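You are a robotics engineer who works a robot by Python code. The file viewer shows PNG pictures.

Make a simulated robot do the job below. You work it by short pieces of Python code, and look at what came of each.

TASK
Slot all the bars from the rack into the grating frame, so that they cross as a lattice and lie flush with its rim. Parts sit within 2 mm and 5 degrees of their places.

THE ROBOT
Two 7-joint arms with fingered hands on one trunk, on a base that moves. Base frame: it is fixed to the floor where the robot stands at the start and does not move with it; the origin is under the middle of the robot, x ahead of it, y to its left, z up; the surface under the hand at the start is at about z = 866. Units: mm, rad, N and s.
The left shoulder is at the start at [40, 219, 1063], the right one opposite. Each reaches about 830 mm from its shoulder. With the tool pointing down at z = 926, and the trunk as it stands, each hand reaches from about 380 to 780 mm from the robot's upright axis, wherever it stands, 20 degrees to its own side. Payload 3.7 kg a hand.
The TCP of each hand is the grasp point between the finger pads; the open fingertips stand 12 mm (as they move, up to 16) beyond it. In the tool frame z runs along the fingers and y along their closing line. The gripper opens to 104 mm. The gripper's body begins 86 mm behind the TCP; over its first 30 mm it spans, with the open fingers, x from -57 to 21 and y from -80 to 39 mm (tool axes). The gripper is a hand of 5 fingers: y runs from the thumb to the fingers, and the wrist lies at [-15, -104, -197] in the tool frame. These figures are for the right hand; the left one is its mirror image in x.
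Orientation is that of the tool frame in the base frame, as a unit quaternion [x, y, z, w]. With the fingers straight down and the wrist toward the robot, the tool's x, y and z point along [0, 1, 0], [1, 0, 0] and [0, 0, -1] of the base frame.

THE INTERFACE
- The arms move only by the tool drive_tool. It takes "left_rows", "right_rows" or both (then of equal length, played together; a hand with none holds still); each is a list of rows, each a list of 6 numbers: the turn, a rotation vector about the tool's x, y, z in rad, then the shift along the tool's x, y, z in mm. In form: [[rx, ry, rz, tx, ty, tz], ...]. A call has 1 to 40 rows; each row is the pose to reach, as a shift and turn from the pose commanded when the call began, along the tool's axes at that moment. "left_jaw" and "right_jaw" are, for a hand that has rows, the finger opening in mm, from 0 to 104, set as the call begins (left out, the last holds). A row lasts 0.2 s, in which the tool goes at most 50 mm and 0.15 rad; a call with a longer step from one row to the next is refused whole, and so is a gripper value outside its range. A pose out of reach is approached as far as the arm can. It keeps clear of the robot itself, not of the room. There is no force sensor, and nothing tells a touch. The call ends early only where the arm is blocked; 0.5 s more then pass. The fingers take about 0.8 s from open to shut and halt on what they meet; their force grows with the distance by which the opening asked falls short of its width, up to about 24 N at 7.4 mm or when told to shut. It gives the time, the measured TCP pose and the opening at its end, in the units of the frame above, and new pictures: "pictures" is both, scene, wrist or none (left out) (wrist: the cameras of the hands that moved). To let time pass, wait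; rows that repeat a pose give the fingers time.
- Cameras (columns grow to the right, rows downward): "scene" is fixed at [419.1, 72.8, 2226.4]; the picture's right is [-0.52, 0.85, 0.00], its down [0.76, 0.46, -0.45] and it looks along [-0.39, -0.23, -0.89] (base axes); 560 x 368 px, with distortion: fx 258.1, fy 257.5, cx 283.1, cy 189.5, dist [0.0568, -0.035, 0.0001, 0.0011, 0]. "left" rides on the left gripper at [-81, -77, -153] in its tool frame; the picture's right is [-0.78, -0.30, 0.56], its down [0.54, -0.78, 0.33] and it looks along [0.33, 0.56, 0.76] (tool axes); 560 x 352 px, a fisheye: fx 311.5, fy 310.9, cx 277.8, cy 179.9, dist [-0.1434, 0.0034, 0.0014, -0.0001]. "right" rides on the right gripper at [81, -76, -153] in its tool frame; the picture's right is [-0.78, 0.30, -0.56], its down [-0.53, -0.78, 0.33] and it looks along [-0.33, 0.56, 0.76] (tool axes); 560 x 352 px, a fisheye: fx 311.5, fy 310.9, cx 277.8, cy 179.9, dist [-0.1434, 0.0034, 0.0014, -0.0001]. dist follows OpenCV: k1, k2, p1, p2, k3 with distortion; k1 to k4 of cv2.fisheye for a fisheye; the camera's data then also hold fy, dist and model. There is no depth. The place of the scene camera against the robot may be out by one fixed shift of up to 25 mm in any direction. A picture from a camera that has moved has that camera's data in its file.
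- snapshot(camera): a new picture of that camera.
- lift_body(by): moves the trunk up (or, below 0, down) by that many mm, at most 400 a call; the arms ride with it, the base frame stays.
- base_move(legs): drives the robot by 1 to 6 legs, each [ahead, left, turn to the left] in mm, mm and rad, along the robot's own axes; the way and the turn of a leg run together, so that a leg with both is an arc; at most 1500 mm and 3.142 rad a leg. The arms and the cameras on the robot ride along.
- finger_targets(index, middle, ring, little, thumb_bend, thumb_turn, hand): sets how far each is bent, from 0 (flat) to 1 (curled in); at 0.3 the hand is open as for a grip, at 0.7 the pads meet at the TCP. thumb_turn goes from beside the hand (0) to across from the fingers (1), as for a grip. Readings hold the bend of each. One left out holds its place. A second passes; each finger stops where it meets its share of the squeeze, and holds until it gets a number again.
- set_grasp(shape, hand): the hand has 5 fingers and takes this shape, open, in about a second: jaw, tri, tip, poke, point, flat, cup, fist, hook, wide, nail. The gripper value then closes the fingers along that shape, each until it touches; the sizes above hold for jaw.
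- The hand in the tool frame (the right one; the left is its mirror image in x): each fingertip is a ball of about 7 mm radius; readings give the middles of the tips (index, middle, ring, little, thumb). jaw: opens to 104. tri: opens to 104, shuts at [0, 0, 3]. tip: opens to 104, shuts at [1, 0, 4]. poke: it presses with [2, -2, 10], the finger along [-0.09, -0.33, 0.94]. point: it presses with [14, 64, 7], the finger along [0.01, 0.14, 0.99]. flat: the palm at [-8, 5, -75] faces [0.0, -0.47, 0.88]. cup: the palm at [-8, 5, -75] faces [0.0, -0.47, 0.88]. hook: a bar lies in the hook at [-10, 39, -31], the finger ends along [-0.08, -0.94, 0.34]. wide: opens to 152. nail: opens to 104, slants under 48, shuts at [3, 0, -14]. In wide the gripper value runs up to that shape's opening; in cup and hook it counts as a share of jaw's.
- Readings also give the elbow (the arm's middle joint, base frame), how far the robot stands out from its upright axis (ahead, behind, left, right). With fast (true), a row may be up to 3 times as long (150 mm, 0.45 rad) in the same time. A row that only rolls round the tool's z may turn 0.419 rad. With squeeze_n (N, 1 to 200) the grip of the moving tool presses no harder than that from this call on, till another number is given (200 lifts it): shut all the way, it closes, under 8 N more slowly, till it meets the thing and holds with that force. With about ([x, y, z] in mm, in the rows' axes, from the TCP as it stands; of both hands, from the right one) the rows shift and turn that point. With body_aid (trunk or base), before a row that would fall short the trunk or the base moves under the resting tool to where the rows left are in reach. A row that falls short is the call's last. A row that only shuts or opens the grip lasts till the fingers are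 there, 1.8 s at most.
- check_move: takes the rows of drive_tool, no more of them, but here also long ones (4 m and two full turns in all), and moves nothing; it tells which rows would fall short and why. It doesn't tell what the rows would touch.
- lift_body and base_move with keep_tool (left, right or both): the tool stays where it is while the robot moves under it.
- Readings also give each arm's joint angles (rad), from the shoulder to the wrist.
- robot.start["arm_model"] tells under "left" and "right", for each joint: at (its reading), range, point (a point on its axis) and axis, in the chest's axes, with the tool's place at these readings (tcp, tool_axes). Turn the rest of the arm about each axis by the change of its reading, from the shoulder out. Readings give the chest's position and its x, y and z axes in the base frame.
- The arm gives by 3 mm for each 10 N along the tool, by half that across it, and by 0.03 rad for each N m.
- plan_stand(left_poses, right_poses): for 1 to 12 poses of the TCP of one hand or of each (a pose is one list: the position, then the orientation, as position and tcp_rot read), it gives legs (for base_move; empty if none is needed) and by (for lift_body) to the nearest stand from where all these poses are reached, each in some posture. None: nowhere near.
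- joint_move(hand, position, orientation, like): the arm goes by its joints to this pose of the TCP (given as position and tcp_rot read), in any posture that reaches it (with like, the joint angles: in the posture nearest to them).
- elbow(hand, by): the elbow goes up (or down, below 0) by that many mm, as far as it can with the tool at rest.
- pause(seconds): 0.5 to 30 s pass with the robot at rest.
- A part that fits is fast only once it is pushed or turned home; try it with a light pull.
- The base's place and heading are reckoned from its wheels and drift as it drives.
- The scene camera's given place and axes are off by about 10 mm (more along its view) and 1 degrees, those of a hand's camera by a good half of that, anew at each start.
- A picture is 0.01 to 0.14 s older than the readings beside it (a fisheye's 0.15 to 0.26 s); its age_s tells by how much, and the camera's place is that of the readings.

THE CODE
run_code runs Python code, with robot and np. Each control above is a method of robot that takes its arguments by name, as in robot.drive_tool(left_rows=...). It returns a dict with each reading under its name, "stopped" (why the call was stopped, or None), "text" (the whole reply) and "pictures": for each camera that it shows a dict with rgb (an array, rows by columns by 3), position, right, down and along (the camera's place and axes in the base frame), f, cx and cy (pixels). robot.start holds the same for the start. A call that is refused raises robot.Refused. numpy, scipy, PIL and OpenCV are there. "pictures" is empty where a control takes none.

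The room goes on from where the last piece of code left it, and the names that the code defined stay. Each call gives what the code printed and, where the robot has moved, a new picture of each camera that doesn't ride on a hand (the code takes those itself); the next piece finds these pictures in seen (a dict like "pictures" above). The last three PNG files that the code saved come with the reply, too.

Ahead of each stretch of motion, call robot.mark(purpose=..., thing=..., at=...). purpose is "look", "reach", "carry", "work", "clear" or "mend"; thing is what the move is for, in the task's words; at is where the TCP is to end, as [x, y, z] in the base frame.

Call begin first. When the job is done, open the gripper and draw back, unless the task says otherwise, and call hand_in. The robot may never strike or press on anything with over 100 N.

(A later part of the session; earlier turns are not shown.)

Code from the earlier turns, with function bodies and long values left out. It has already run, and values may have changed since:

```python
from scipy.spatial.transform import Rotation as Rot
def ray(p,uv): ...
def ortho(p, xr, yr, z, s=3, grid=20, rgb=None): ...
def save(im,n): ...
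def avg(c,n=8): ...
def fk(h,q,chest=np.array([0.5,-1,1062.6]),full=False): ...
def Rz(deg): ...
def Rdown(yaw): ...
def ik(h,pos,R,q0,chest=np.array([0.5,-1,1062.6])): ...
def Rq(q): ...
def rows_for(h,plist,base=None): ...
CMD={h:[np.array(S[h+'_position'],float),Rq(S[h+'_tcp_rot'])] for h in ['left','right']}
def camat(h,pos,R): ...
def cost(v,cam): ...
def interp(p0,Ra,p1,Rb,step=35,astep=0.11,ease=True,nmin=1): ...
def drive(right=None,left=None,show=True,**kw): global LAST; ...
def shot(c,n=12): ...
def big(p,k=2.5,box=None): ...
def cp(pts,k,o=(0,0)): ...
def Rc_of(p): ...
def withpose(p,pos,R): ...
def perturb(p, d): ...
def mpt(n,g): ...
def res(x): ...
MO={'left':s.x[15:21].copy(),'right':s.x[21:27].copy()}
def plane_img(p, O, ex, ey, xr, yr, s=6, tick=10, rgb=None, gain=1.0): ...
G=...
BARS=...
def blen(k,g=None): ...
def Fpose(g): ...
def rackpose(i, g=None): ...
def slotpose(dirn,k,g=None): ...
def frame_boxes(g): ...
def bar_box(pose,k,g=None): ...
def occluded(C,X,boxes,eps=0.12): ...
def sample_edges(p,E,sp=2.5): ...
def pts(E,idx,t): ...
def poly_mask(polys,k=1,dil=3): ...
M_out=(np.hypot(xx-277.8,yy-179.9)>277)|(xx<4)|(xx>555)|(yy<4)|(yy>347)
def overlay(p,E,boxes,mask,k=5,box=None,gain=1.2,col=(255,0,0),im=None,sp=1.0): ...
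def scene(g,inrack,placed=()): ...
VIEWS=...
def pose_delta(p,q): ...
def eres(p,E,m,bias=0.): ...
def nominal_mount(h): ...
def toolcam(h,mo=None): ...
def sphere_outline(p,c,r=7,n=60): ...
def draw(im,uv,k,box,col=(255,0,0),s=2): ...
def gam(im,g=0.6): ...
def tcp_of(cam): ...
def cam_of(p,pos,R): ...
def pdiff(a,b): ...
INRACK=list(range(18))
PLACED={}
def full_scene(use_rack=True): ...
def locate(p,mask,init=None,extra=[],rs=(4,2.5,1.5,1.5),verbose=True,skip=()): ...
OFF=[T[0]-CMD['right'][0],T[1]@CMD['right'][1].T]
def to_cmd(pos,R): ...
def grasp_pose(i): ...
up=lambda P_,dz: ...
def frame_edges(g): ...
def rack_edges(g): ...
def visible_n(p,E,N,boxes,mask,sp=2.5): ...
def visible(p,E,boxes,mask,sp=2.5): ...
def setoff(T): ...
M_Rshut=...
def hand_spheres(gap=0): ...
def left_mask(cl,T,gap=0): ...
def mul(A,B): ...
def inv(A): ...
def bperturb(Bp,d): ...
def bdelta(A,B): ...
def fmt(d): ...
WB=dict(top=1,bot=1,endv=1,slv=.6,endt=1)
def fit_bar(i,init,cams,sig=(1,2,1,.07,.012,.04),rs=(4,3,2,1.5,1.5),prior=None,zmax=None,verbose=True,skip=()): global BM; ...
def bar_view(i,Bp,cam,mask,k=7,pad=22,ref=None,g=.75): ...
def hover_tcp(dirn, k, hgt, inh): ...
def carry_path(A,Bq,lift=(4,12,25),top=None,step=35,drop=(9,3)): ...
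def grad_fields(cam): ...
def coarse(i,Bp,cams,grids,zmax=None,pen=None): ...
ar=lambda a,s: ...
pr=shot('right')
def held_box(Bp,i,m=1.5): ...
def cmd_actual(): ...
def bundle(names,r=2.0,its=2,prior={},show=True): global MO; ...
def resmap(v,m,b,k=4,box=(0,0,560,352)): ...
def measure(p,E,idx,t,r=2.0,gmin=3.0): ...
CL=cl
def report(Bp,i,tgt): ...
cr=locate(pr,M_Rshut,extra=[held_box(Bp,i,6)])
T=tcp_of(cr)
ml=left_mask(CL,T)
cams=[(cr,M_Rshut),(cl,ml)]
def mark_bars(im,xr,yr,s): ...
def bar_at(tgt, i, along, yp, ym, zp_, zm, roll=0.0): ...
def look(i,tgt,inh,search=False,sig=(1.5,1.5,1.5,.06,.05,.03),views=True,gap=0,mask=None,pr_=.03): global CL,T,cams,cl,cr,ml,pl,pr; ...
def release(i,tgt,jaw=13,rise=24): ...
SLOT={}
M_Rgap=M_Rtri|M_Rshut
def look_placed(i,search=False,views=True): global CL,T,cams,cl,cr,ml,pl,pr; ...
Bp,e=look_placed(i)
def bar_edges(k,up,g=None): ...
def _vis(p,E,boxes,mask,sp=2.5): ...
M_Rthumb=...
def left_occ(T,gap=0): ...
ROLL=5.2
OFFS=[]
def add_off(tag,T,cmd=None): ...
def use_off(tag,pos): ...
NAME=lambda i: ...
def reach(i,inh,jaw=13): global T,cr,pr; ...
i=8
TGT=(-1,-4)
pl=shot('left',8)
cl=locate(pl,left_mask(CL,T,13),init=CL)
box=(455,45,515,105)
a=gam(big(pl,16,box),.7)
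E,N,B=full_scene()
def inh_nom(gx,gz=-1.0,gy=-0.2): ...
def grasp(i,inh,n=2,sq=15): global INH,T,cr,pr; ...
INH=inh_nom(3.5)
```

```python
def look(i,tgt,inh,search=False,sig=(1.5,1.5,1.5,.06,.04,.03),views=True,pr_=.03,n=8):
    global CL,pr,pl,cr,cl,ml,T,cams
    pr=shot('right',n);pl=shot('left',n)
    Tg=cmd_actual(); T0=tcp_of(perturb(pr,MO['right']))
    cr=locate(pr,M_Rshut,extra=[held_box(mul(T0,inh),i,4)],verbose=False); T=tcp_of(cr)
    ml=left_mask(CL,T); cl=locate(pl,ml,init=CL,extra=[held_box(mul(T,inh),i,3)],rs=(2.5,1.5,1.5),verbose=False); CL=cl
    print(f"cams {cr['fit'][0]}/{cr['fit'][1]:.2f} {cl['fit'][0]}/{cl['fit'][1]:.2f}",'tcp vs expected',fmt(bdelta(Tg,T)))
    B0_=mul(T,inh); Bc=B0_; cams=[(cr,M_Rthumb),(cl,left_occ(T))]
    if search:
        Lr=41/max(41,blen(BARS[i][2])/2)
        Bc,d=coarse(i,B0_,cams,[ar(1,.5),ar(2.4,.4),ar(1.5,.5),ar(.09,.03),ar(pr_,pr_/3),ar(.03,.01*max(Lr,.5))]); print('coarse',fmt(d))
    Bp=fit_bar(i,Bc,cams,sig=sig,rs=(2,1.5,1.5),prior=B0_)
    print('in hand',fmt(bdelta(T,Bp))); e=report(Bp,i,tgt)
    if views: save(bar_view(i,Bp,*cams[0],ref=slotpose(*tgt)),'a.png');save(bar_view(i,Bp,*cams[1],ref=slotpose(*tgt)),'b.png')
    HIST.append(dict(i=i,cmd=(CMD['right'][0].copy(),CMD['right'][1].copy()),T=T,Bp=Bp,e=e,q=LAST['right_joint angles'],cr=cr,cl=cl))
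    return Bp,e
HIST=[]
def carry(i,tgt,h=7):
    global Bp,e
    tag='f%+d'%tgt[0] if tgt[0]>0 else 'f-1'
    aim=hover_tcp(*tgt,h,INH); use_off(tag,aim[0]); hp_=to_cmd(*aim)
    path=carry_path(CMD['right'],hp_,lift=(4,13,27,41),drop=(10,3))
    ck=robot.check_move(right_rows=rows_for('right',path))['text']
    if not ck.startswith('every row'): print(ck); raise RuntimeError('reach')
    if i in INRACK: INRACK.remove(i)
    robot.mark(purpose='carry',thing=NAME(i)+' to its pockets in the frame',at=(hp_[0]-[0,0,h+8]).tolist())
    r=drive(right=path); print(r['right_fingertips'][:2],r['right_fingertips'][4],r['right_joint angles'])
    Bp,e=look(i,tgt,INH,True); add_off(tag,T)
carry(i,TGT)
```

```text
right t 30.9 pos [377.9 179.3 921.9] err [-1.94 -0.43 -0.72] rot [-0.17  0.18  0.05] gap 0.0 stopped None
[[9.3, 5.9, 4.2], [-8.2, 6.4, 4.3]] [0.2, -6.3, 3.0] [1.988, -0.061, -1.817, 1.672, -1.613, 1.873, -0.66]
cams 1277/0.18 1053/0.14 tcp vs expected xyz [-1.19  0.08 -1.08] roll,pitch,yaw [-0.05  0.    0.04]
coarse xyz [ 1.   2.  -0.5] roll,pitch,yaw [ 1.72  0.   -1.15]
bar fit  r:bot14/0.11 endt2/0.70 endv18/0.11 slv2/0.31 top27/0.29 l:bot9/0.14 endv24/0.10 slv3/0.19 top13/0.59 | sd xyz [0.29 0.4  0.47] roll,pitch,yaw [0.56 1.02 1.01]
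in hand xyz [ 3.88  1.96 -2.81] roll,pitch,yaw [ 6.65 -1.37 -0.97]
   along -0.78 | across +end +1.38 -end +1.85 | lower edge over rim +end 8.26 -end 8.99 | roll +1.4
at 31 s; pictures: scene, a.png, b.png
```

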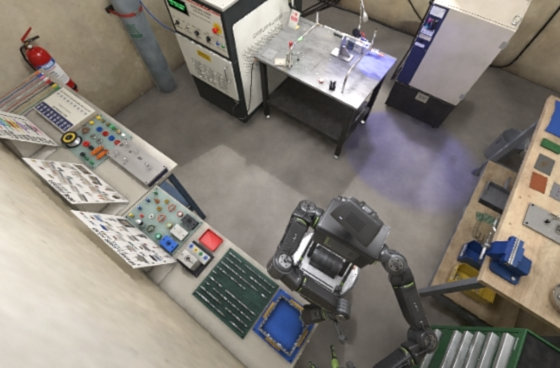

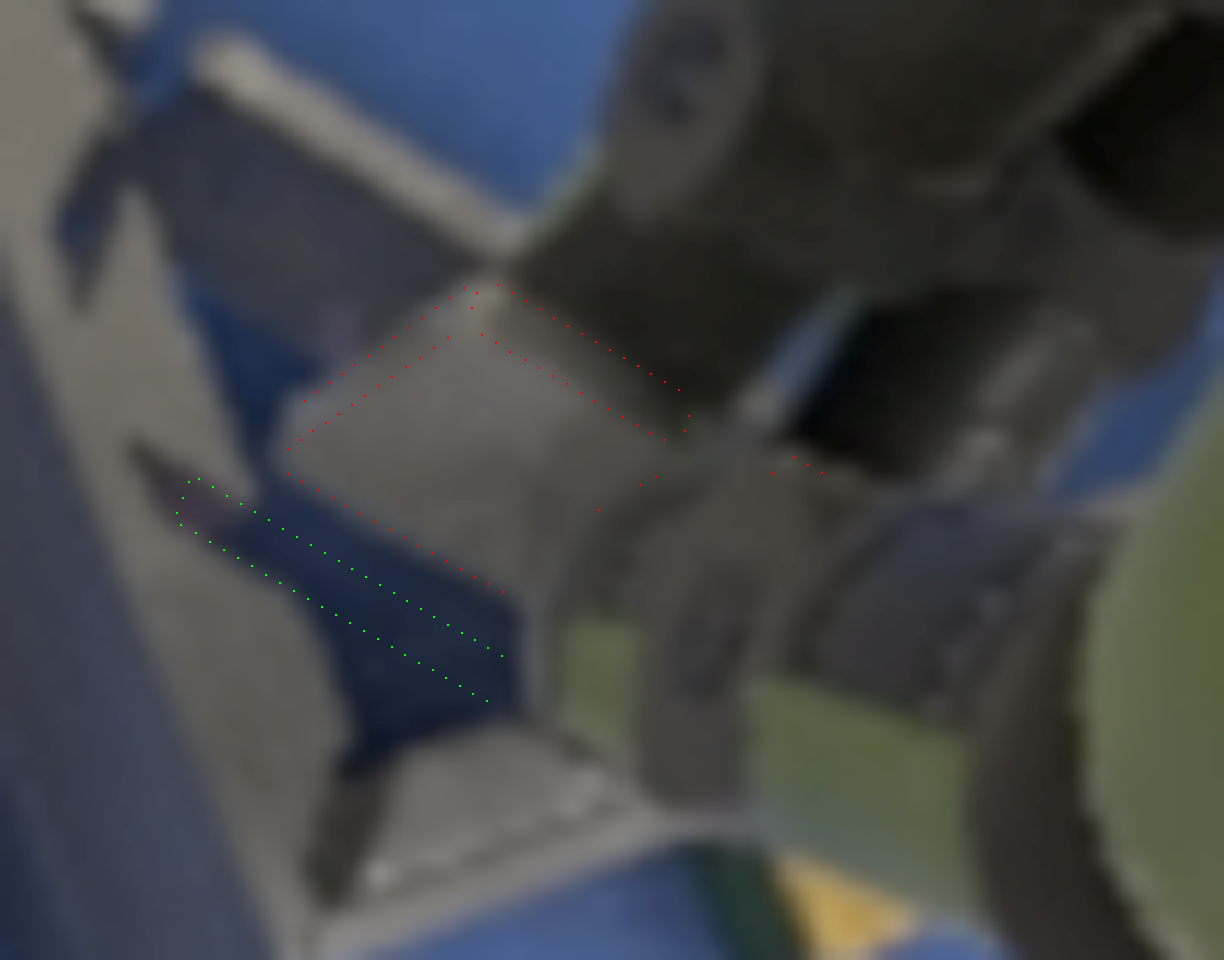

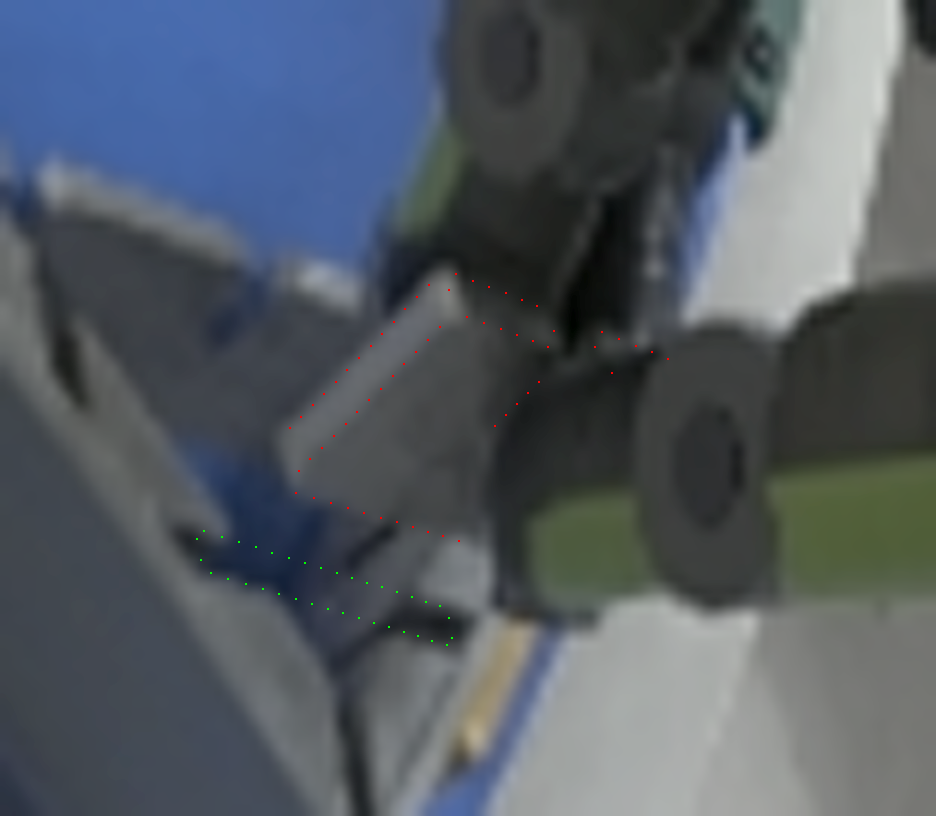

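```python
def step(h,hm=None,along=0.1,yp=0.,ym=0.,n=3,first=None,dolook=True,**kw):
    global INH,Bp,e
    INH=mul(inv(T),Bp); setoff(T)
    b=to_cmd(*mul(bar_at(TGT,i,along,yp,ym,h,h if hm is None else hm),inv(INH)))
    if first is None: path=interp(*CMD['right'],*b,nmin=n)
    else:
        a=to_cmd(*mul(bar_at(TGT,i,along,yp,ym,first,first),inv(INH))); path=[a]+interp(*a,*b,nmin=n-1)
    drive(right=path,show=False)
    if LAST['stopped']: print('STOPPED')
    if dolook: Bp,e=look(i,TGT,INH,**kw)
step(1.8)
```

```text
cams 1289/0.17 1019/0.13 tcp vs expected xyz [-0.14  0.6  -0.11] roll,pitch,yaw [ 0.13  0.   -0.  ]
bar fit  r:bot15/0.12 endt2/0.57 endv18/0.13 slv3/0.66 top25/0.18 l:bot8/0.14 endv22/0.10 slv4/0.49 top14/0.24 | sd xyz [0.3  0.39 0.47] roll,pitch,yaw [0.55 1.06 0.97]
in hand xyz [ 4.03  2.16 -2.95] roll,pitch,yaw [ 6.87 -0.96 -1.21]
   along +0.23 | across +end +0.59 -end +0.73 | lower edge over rim +end 2.26 -end 2.05 | roll +0.3
at 32 s; pictures: scene, a.png, b.png
```

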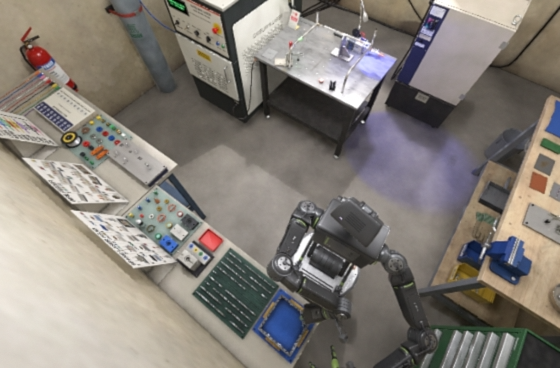

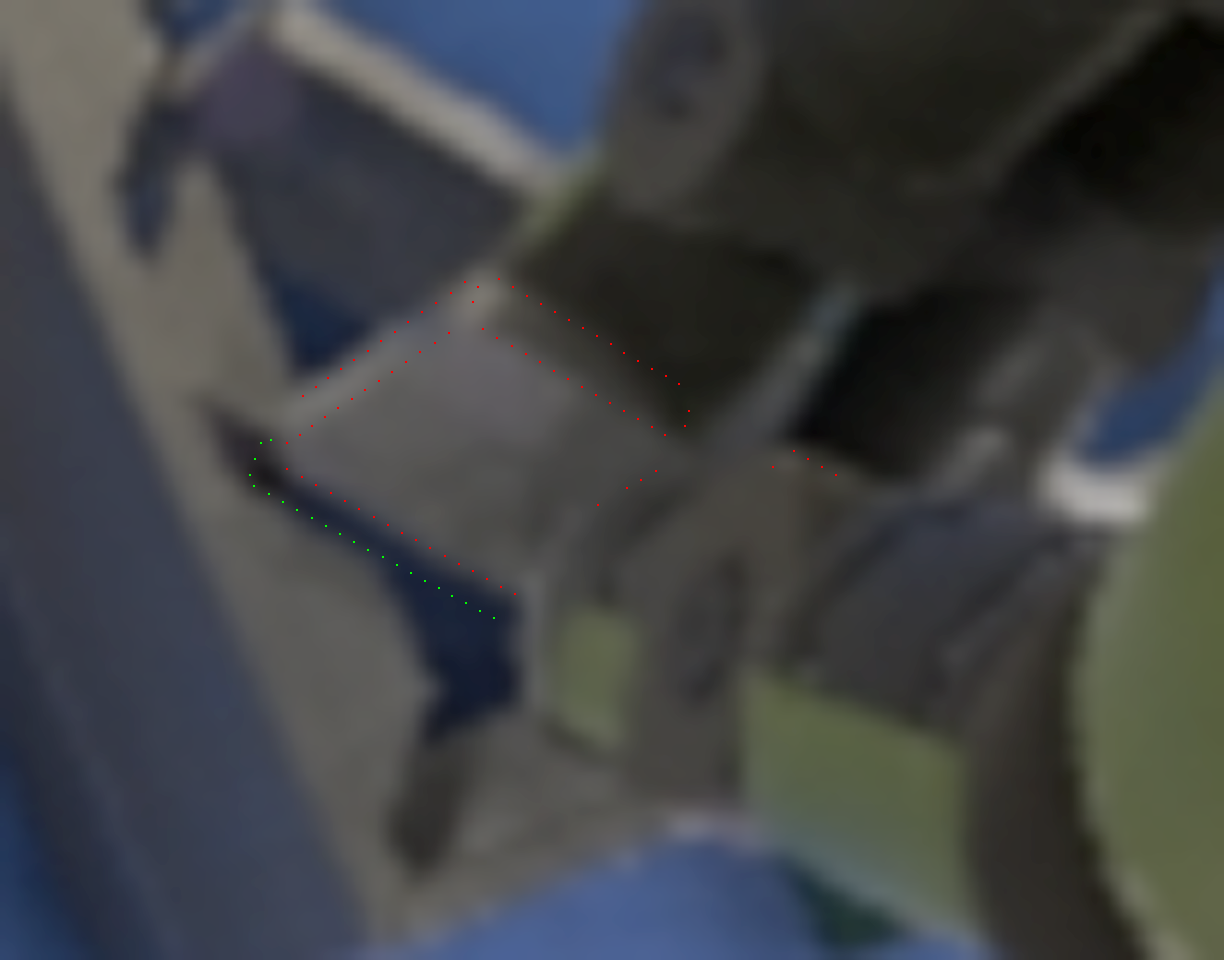

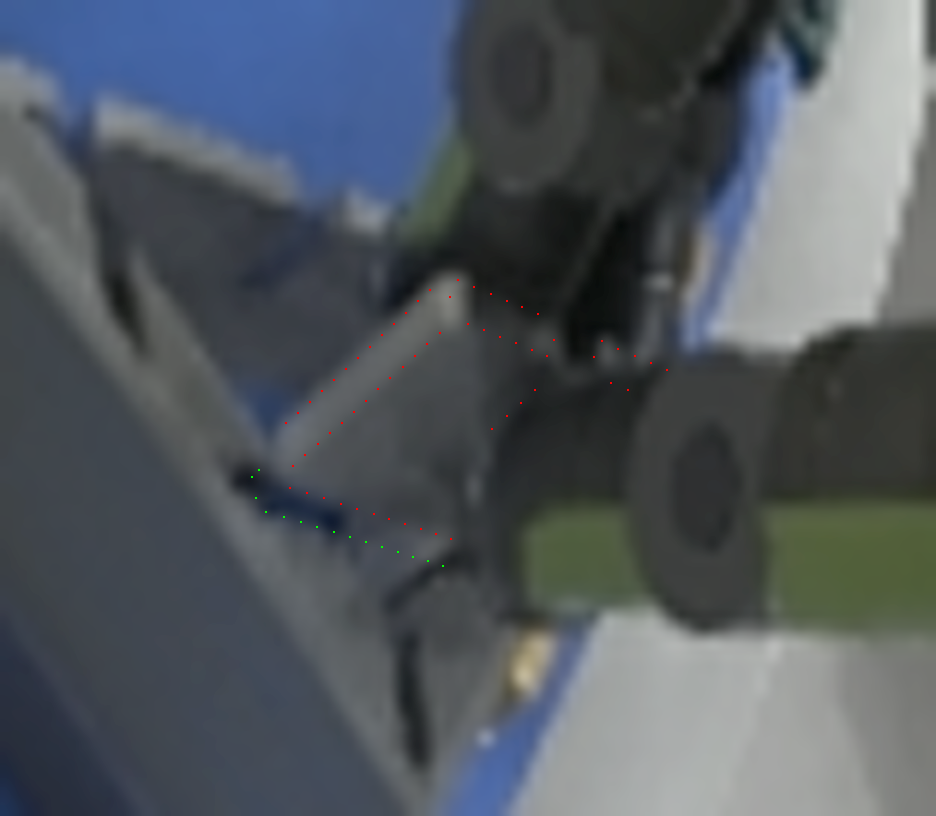

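```python
step(-3,first=0.6,along=0)
```

```text
cams 1275/0.17 1014/0.13 tcp vs expected xyz [ 0.9  -0.51 -0.71] roll,pitch,yaw [-0.23  0.35 -0.19]
bar fit  r:bot4/1.00 endt2/1.31 endv20/0.12 slv2/1.07 top27/0.38 l:bot3/0.18 endv20/0.12 slv5/0.78 top16/0.74 | sd xyz [0.28 0.44 0.57] roll,pitch,yaw [1.14 1.24 1.11]
in hand xyz [ 4.47  2.28 -2.95] roll,pitch,yaw [ 6.87 -2.51 -1.6 ]
   along +0.89 | across +end -0.53 -end -0.25 | lower edge over rim +end -2.61 -end -1.95 | roll -0.2
at 33 s; pictures: scene, a.png, b.png
```

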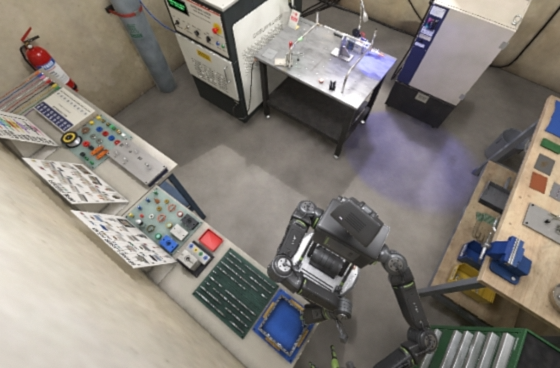

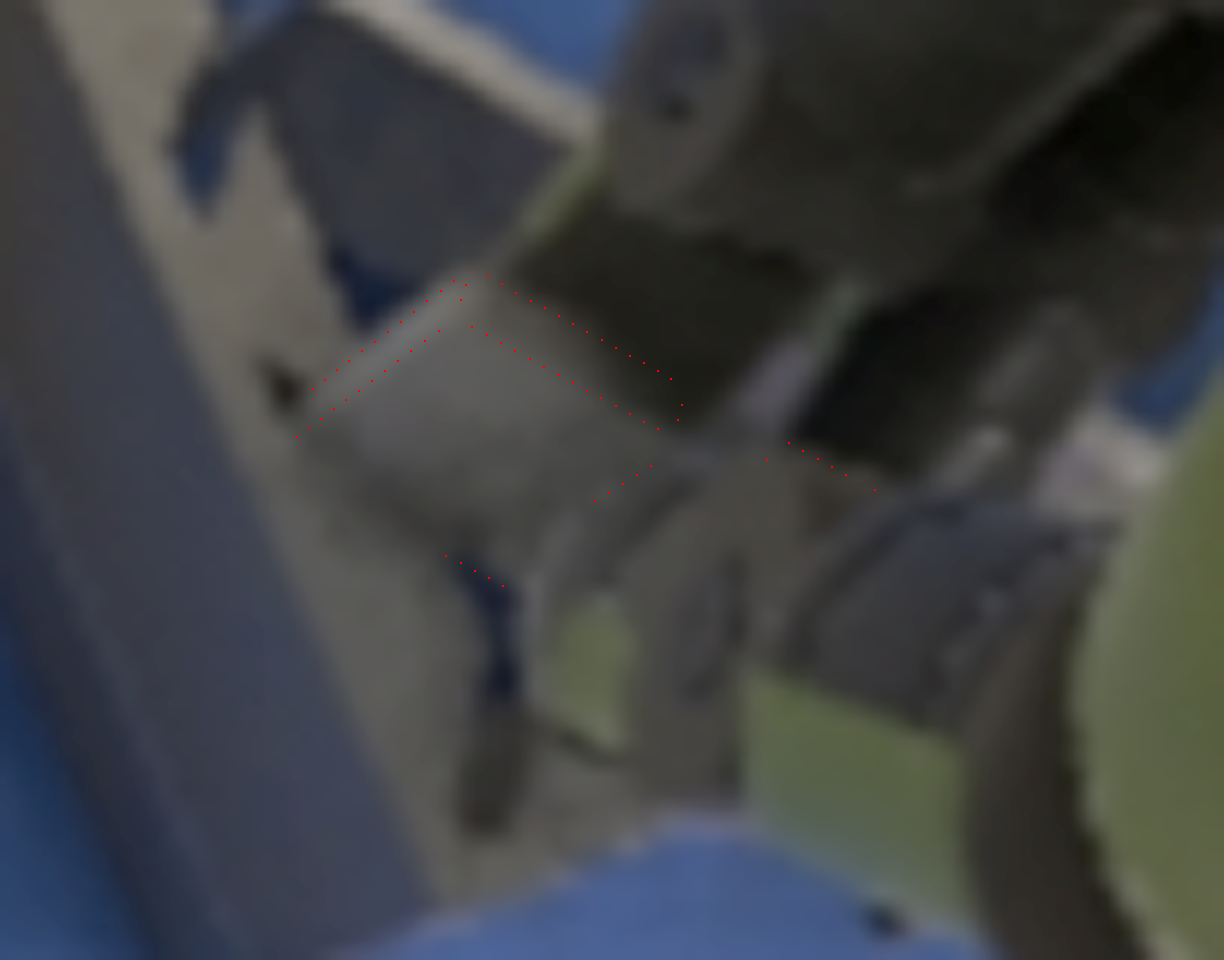

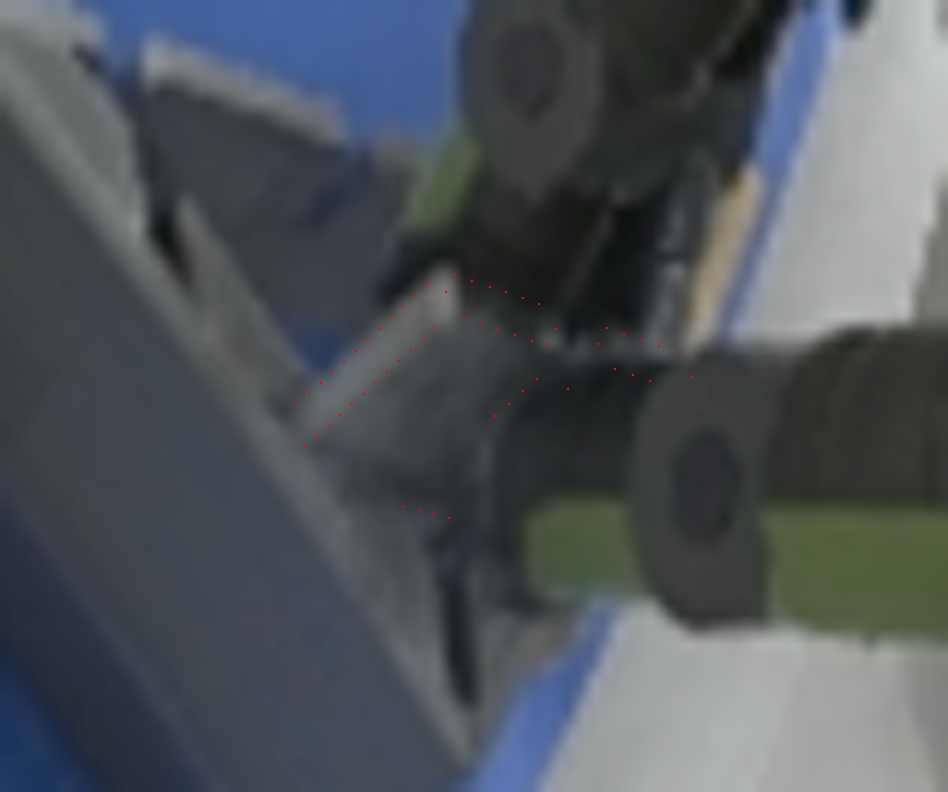

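```python
Bp=mul(T,(mul(inv(T),Bp)[0]*.5+INH[0]*.5,INH[1]))
step(-6.8,along=0.2,yp=-.1,ym=-.1,n=2); print(LAST['right_fingertips'])
```

```text
cams 1284/0.19 1025/0.14 tcp vs expected xyz [ 0.31  0.44 -2.2 ] roll,pitch,yaw [-0.24 -0.18  0.2 ]
bar fit  r:bot4/0.08 endt1/0.68 endv16/0.07 slv2/0.84 top29/0.31 l:bot3/0.18 endv18/0.10 slv4/0.64 top15/0.49 | sd xyz [0.29 0.43 0.56] roll,pitch,yaw [0.96 1.3  1.1 ]
in hand xyz [ 4.33  2.35 -3.09] roll,pitch,yaw [ 6.71 -1.43 -1.54]
   along +0.32 | across +end +0.32 -end +0.35 | lower edge over rim +end -4.57 -end -4.22 | roll -0.4
[[8.3, 6.9, 3.9], [-8.2, 6.4, 4.3], [-25.5, -4.6, -65.5], [-37.1, -4.4, -69.9], [0.8, -5.0, 3.5]]
at 34 s; pictures: scene, a.png, b.png
```

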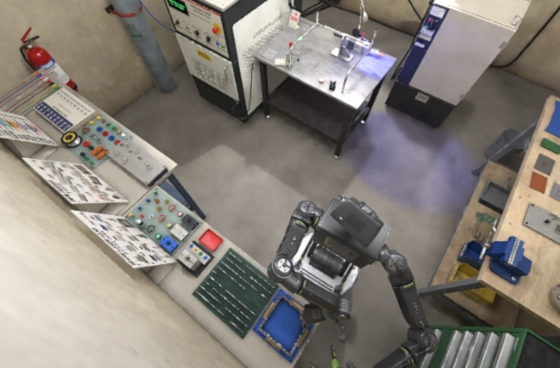

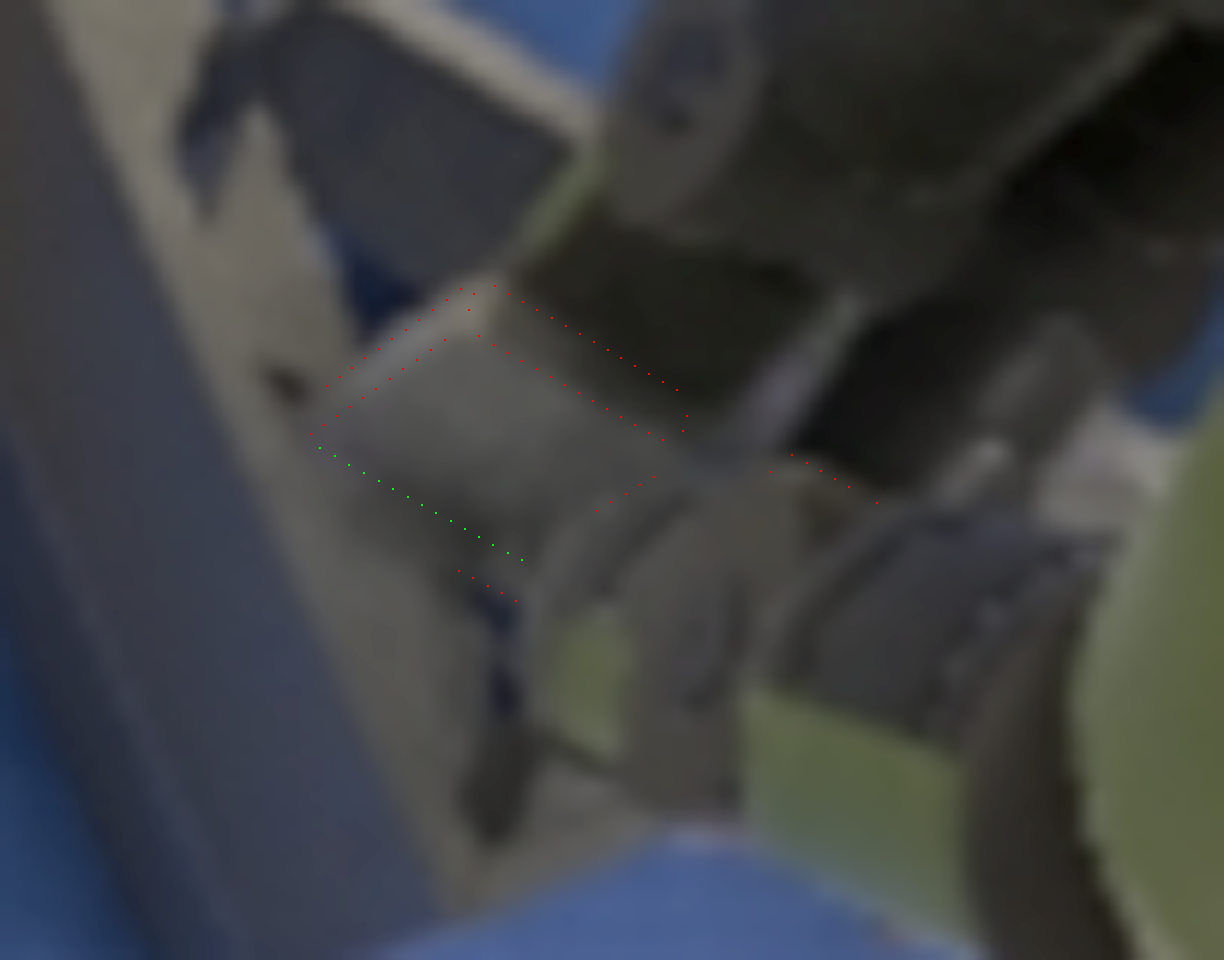

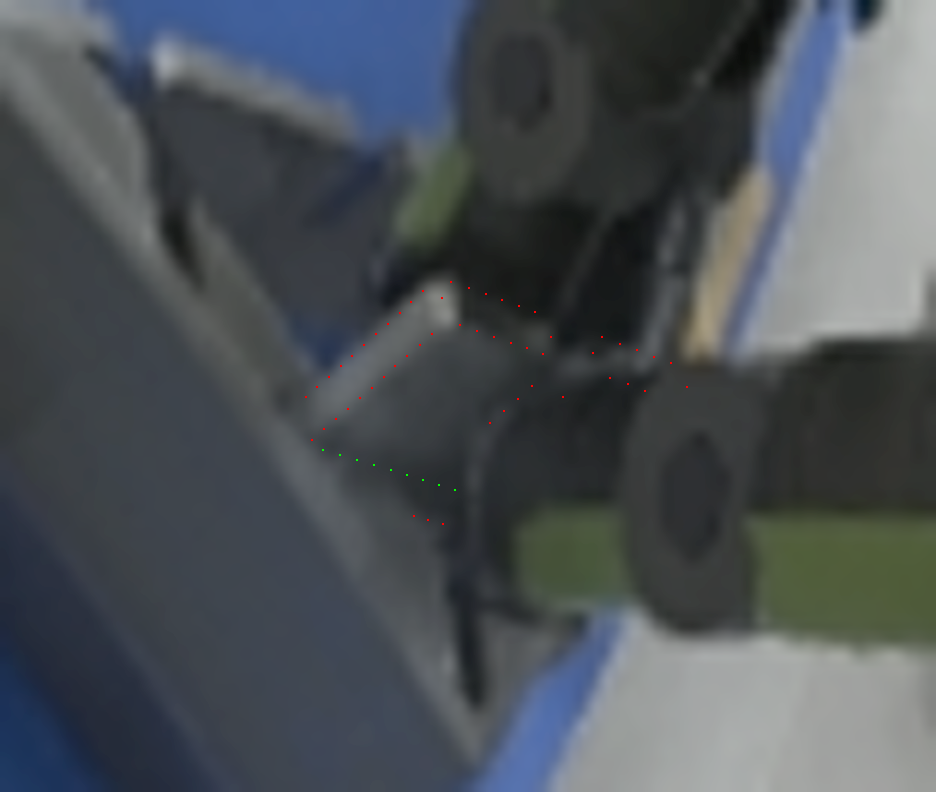

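```python
def release(i,tgt,jaw=13,rise=24,ease=0):
    A=tuple(CMD['right']); path=[up(A,ease),up(A,ease),up(A,5),up(A,14),up(A,rise)]
    robot.mark(purpose='clear',thing=NAME(i)+' in the frame',at=path[-1][0].tolist())
    r=drive(right=path,right_jaw=jaw,show=False); print(r['right_fingertips'][:2],r['right_fingertips'][4]); PLACED[i]=slotpose(*tgt); SLOT[i]=tgt
release(i,TGT,ease=1.5,rise=18)
Bp,e=look_placed(i)
```

```text
[[8.7, 14.3, 4.6], [-8.1, 14.1, 4.1]] [0.3, -15.3, 3.6]
cams 1239/0.18 1086/0.14 tcp vs expected xyz [-0.47  0.01  0.44] roll,pitch,yaw [-0.2  -0.34  0.25]
bar fit  r:endt2/0.29 slv5/0.34 top16/0.17 l:slv1/0.12 top14/0.21 | sd xyz [0.47 0.57 0.86] roll,pitch,yaw [1.67 1.75 1.  ]
   along -0.54 | across +end -0.28 -end -0.13 | lower edge over rim +end -20.39 -end -19.94 | roll +0.4
at 35 s; pictures: scene, a.png, b.png
```

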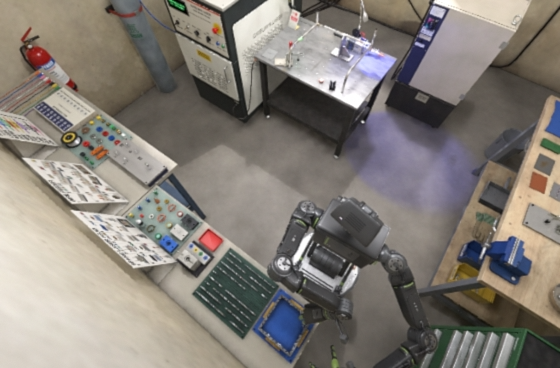

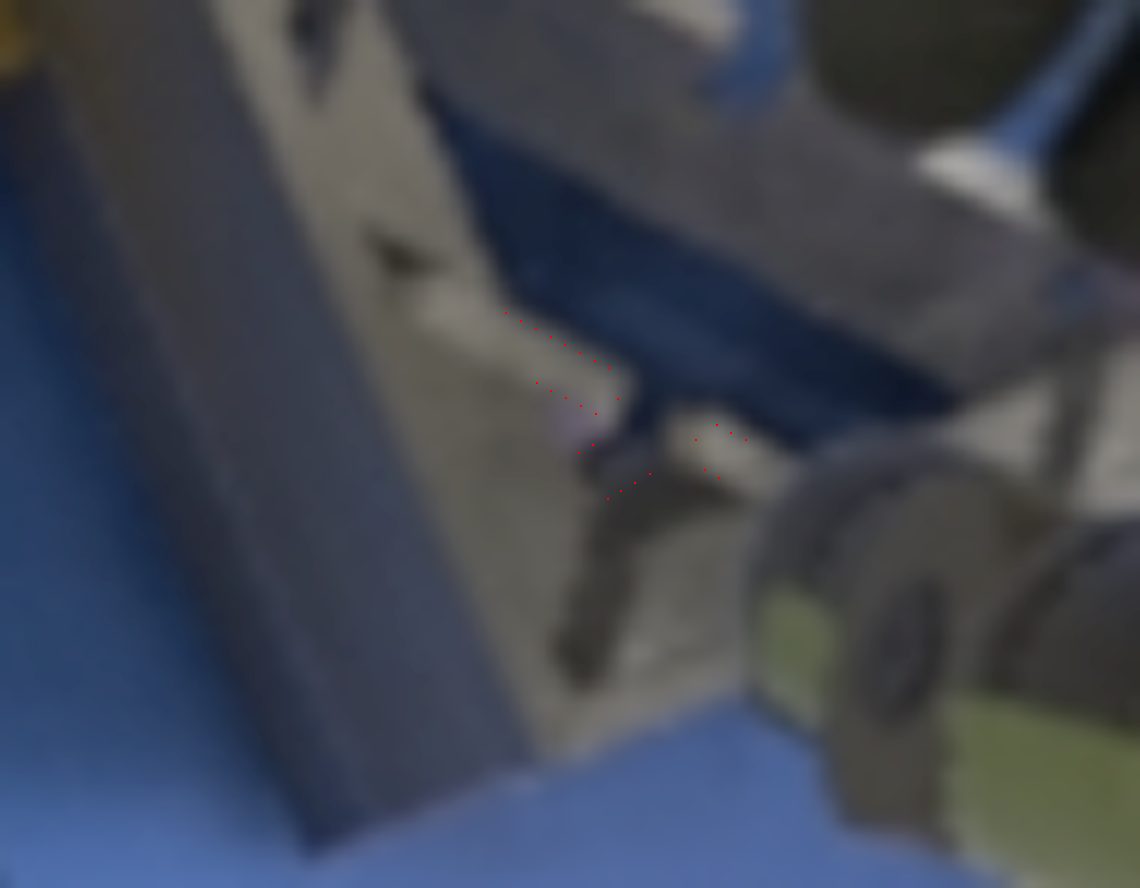

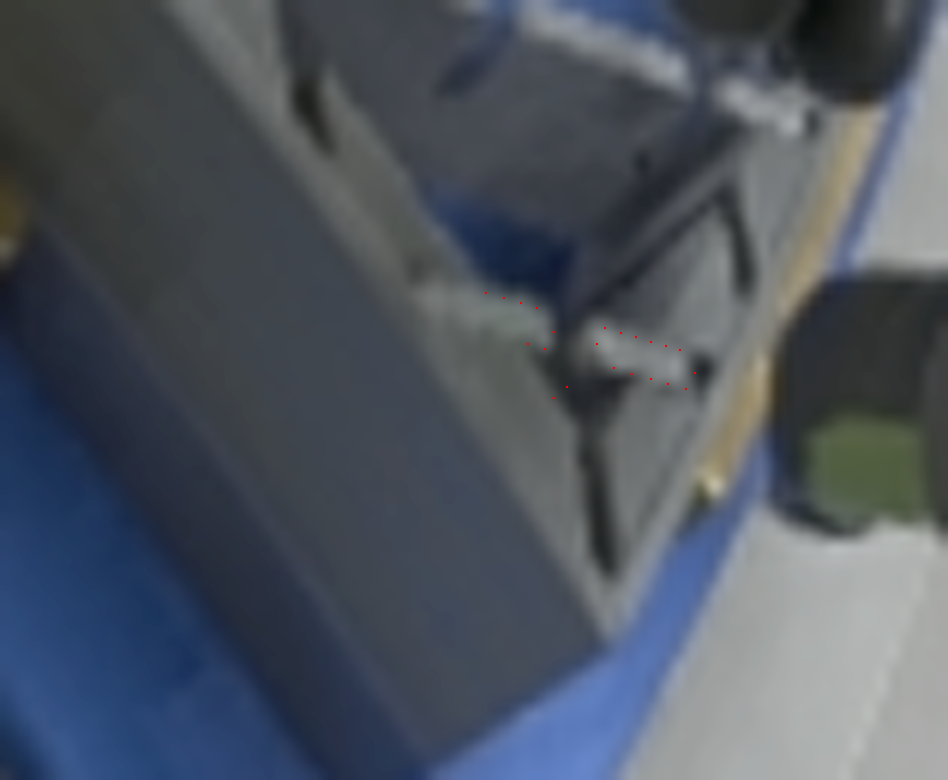

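```python
def reach(i,inh,jaw=13,stop=10):
    global pr,cr,T
    aim=mul(rackpose(i),inv(inh)); use_off('rack',aim[0]); gp=to_cmd(*aim)
    A=tuple(CMD['right']); b=up(gp,stop+17); seg=interp(*A,*b,step=36,astep=.105); n=len(seg); top=max(A[0][2],922)
    path=[(np.array([p[0],p[1],max(p[2],top+3-(top+3-b[0][2])*max(0,((j+1)/n-.65)/.35)**2) if j<n-1 else p[2]]),R) for j,(p,R) in enumerate(seg)]
    path+=[up(gp,stop+6),up(gp,stop)]
    ck=robot.check_move(right_rows=rows_for('right',path+[gp]))['text']
    if not ck.startswith('every row'): print(ck); raise RuntimeError('reach')
    robot.mark(purpose='reach',thing=NAME(i)+' in the rack',at=gp[0].tolist())
    r=drive(right=path,show=False,**({} if abs(LAST['right_finger_gap']-jaw)<3 else dict(right_jaw=jaw)))
    pr=shot('right',6); cr=locate(pr,M_Rgap,verbose=False); T=tcp_of(cr); add_off('rack',T); setoff(T)
    d=bdelta(up(aim,stop),T); print(f"cam {cr['fit'][0]}/{cr['fit'][1]:.2f}",'tcp vs aim',fmt(d),r['right_joint angles'])
    if cr['fit'][1]>0.32 or cr['fit'][0]<400 or np.abs(d[:3]).max()>5:
        E,N,B=full_scene(); save(overlay(cr,E,B,M_Rgap,3,(0,0,480,352),sp=2),'c.png'); raise RuntimeError('check fit')
    return d
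i=2; TGT=(-1,-2); INH=inh_nom(4.2)
reach(i,INH); grasp(i,INH,n=3)
```

```text
cam 1294/0.14 tcp vs aim xyz [0.17 0.72 0.83] roll,pitch,yaw [0.16 0.14 0.39] [1.944, 0.878, -2.026, 1.7, -2.009, 0.948, -2.037]
right t 40.4 pos [ 541.3 -107.6  885.7] err [-1.91  0.54  0.28] rot [-0.2   0.13 -0.04] gap 0.0 stopped None
cam 1297/0.17 tcp vs aim xyz [ 1.61 -0.4  -1.29] roll,pitch,yaw [-0.16 -0.25 -0.13] [[8.2, 5.9, 3.6], [-8.2, 5.8, 4.4]] [-0.1, -6.7, 3.0]
bar fit  r:endt6/0.71 endv9/0.48 slv16/0.39 top111/0.10 | sd xyz [0.16 0.21 0.29] roll,pitch,yaw [2.19 0.28 0.23]
vs rack xyz [ 0.27 -0.59 -0.05] roll,pitch,yaw [-0.6   0.02 -0.02] | in hand xyz [ 2.86 -0.37  0.18] roll,pitch,yaw [4.76 0.27 0.1 ]
at 40 s; pictures: scene, c.png
```

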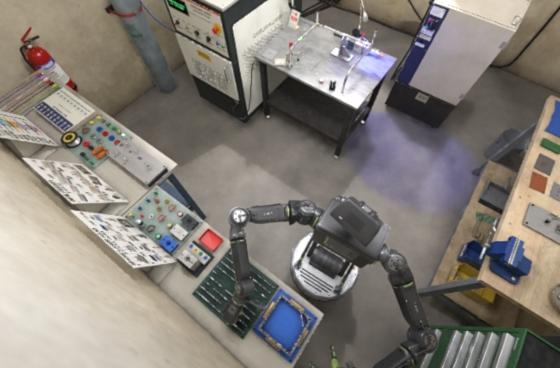

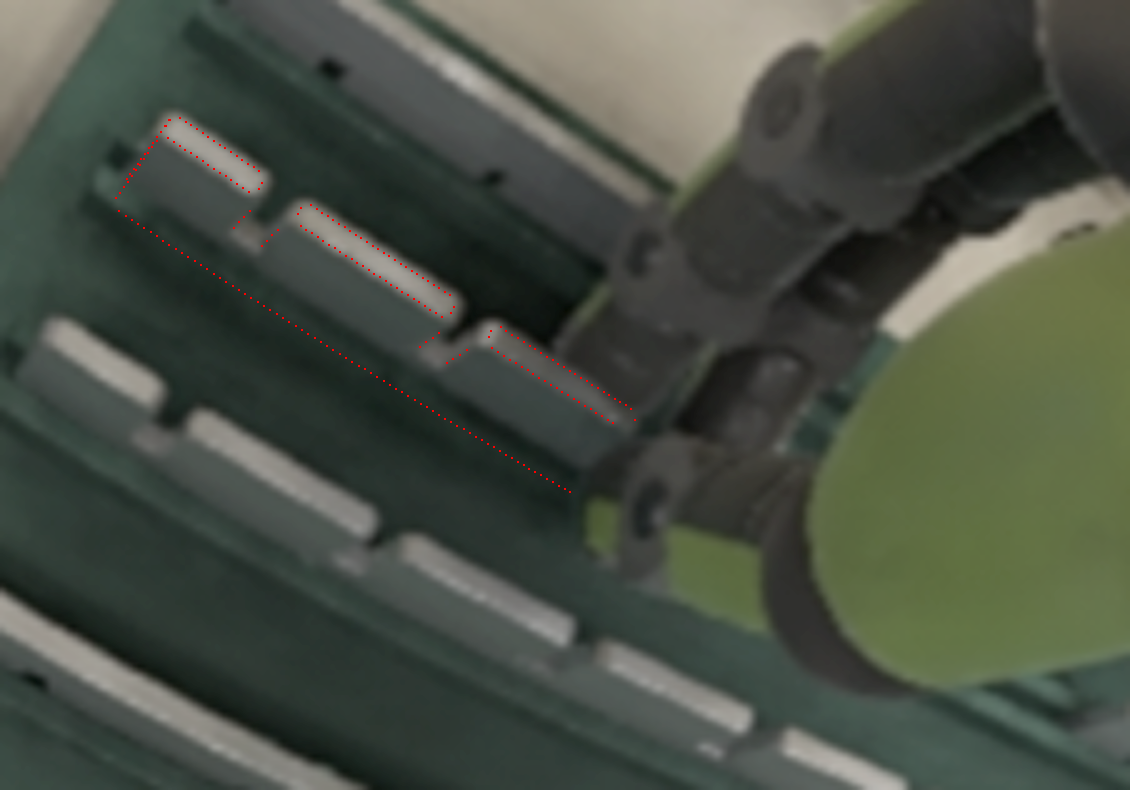

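```python
INH=(INH[0]+np.array([0.7,0.7,0]),INH[1]); carry(i,TGT)
```

```text
right t 44.6 pos [412.2 139.4 925.3] err [-0.44 -1.43  0.49] rot [-0.29  0.13  0.04] gap 0.0 stopped None
[[8.3, 5.9, 3.7], [-8.2, 5.8, 4.4]] [-0.1, -6.7, 3.0] [1.998, 0.051, -1.864, 1.682, -1.665, 1.822, -0.761]
cams 1456/0.20 1103/0.14 tcp vs expected xyz [ 0.51  0.62 -0.47] roll,pitch,yaw [-0.18 -0.16  0.14]
coarse xyz [ 0.  -0.4 -1.5] roll,pitch,yaw [ 0.    0.57 -0.67]
bar fit  r:bot64/0.12 endt6/0.66 endv20/0.39 slv14/1.30 top107/0.15 l:bot54/0.07 endv21/0.05 slv17/0.66 top59/0.11 | sd xyz [0.11 0.23 0.26] roll,pitch,yaw [0.32 0.32 0.28]
in hand xyz [ 3.77  0.68 -1.09] roll,pitch,yaw [ 5.51  0.6  -1.05]
   along +0.87 | across +end -0.48 -end +1.67 | lower edge over rim +end 9.27 -end 8.32 | roll +0.1
at 45 s; pictures: scene, a.png, b.png
```

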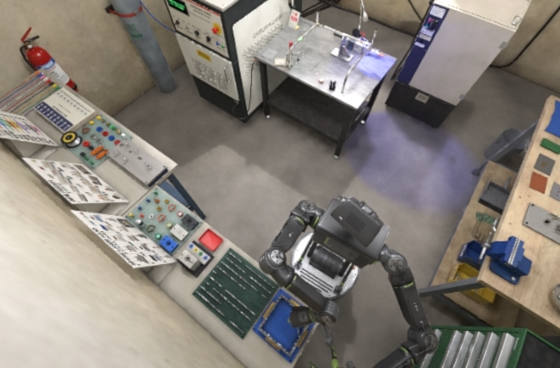

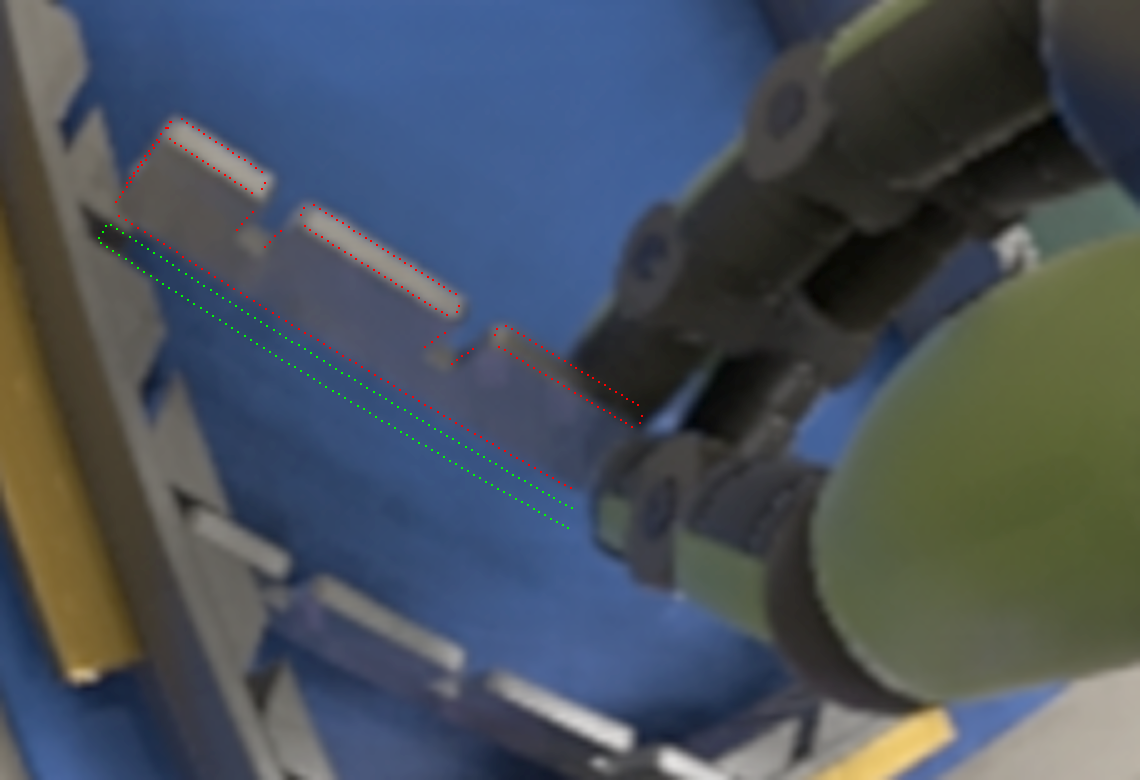

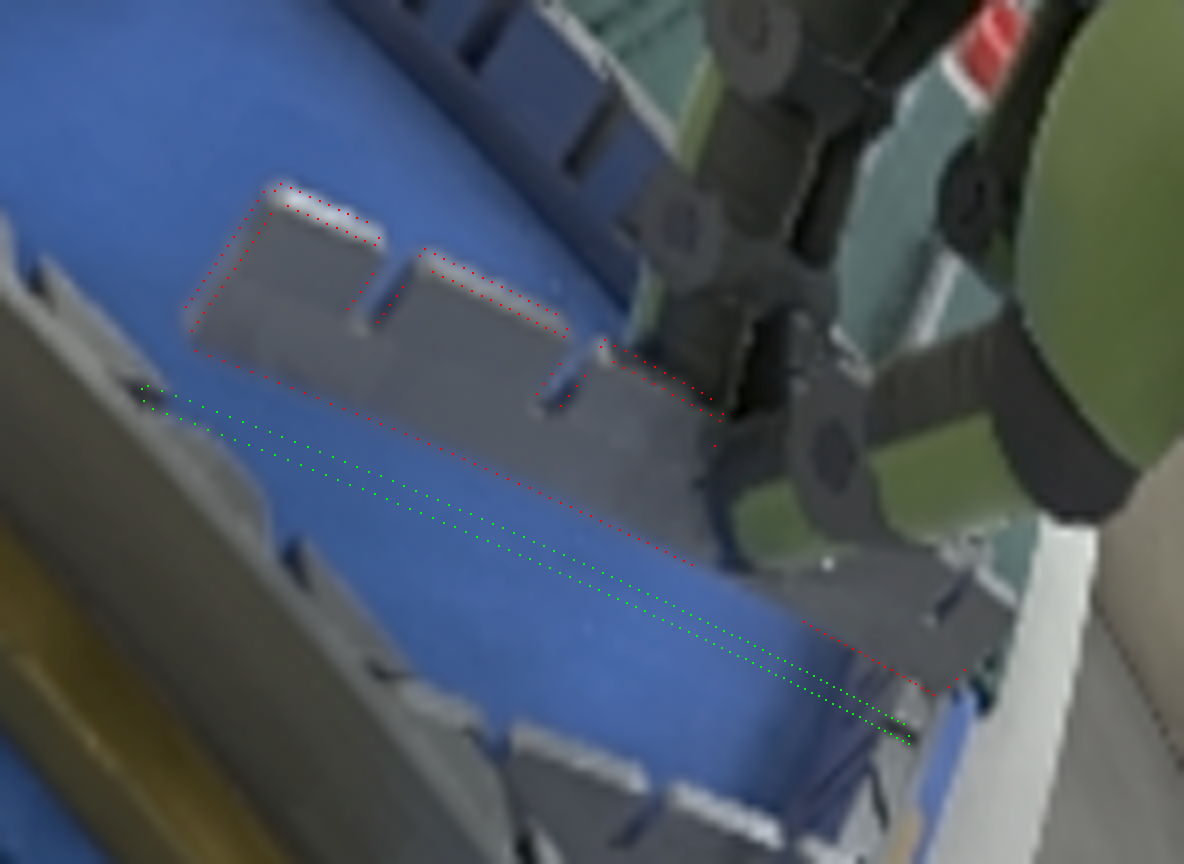

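```python
def hand_spheres(gap=0):
    L=[]; y=7+gap/2
    for x in (8.4,-8.2):
        for a,b,r0,r1 in [((x,y,4),(x,y+20,-21),6.5,8),((x,y+20,-21),(x,48,-48),8,10)]:
            for t in np.linspace(0,1,8): L.append((np.array(a)*(1-t)+np.array(b)*t,r0*(1-t)+r1*t))
    for a,b,r0,r1 in [((0,-y-1,3.5),(0,-y-7,-12),8.3,9.5),((0,-y-7,-12),(0,-y*.5-20,-40),8.5,10),((0,-y*.5-20,-45),(0,-25,-80),15,23),((-10,20,-80),(-15,-40,-130),38,45)]:
        for t in np.linspace(0,1,6): L.append((np.array(a)*(1-t)+np.array(b)*t,r0*(1-t)+r1*t))
    return L
box=(440,60,560,190); a=gam(big(cl,9,box),.75)
for c,r_ in hand_spheres(): draw(a,sphere_outline(cl,T[0]+T[1]@c,r_,40),9,box,s=1)
save(a,'c.png'); WB['slv']=.3
cams=[(cr,M_Rthumb),(cl,left_occ(T))]
Bp=fit_bar(i,Bp,cams,sig=(1.5,1.5,1.5,.06,.04,.03),rs=(1.5,1.5)); report(Bp,i,TGT)
step(2.0)
```

```text
bar fit  r:bot64/0.10 endt6/0.64 endv20/0.40 slv14/1.31 top107/0.15 l:bot55/0.07 endv24/0.07 slv22/0.68 top65/0.10 | sd xyz [0.11 0.21 0.22] roll,pitch,yaw [0.32 0.26 0.25]
   along +0.88 | across +end -0.48 -end +1.60 | lower edge over rim +end 9.26 -end 8.44 | roll +0.2
cams 1469/0.21 1085/0.14 tcp vs expected xyz [-0.02 -0.03 -0.14] roll,pitch,yaw [ 0.08  0.3  -0.03]
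bar fit  r:bot63/0.11 endt5/0.72 endv20/0.32 slv12/0.89 top104/0.15 l:bot60/0.07 endv24/0.23 slv21/0.57 top66/0.10 | sd xyz [0.1  0.19 0.19] roll,pitch,yaw [0.31 0.22 0.2 ]
in hand xyz [ 3.51  0.29 -1.48] roll,pitch,yaw [ 5.03 -0.57  0.83]
   along -0.47 | across +end +1.86 -end -2.46 | lower edge over rim +end 1.62 -end 3.30 | roll -0.4
at 46 s; pictures: scene, c.png, a.png, b.png
```

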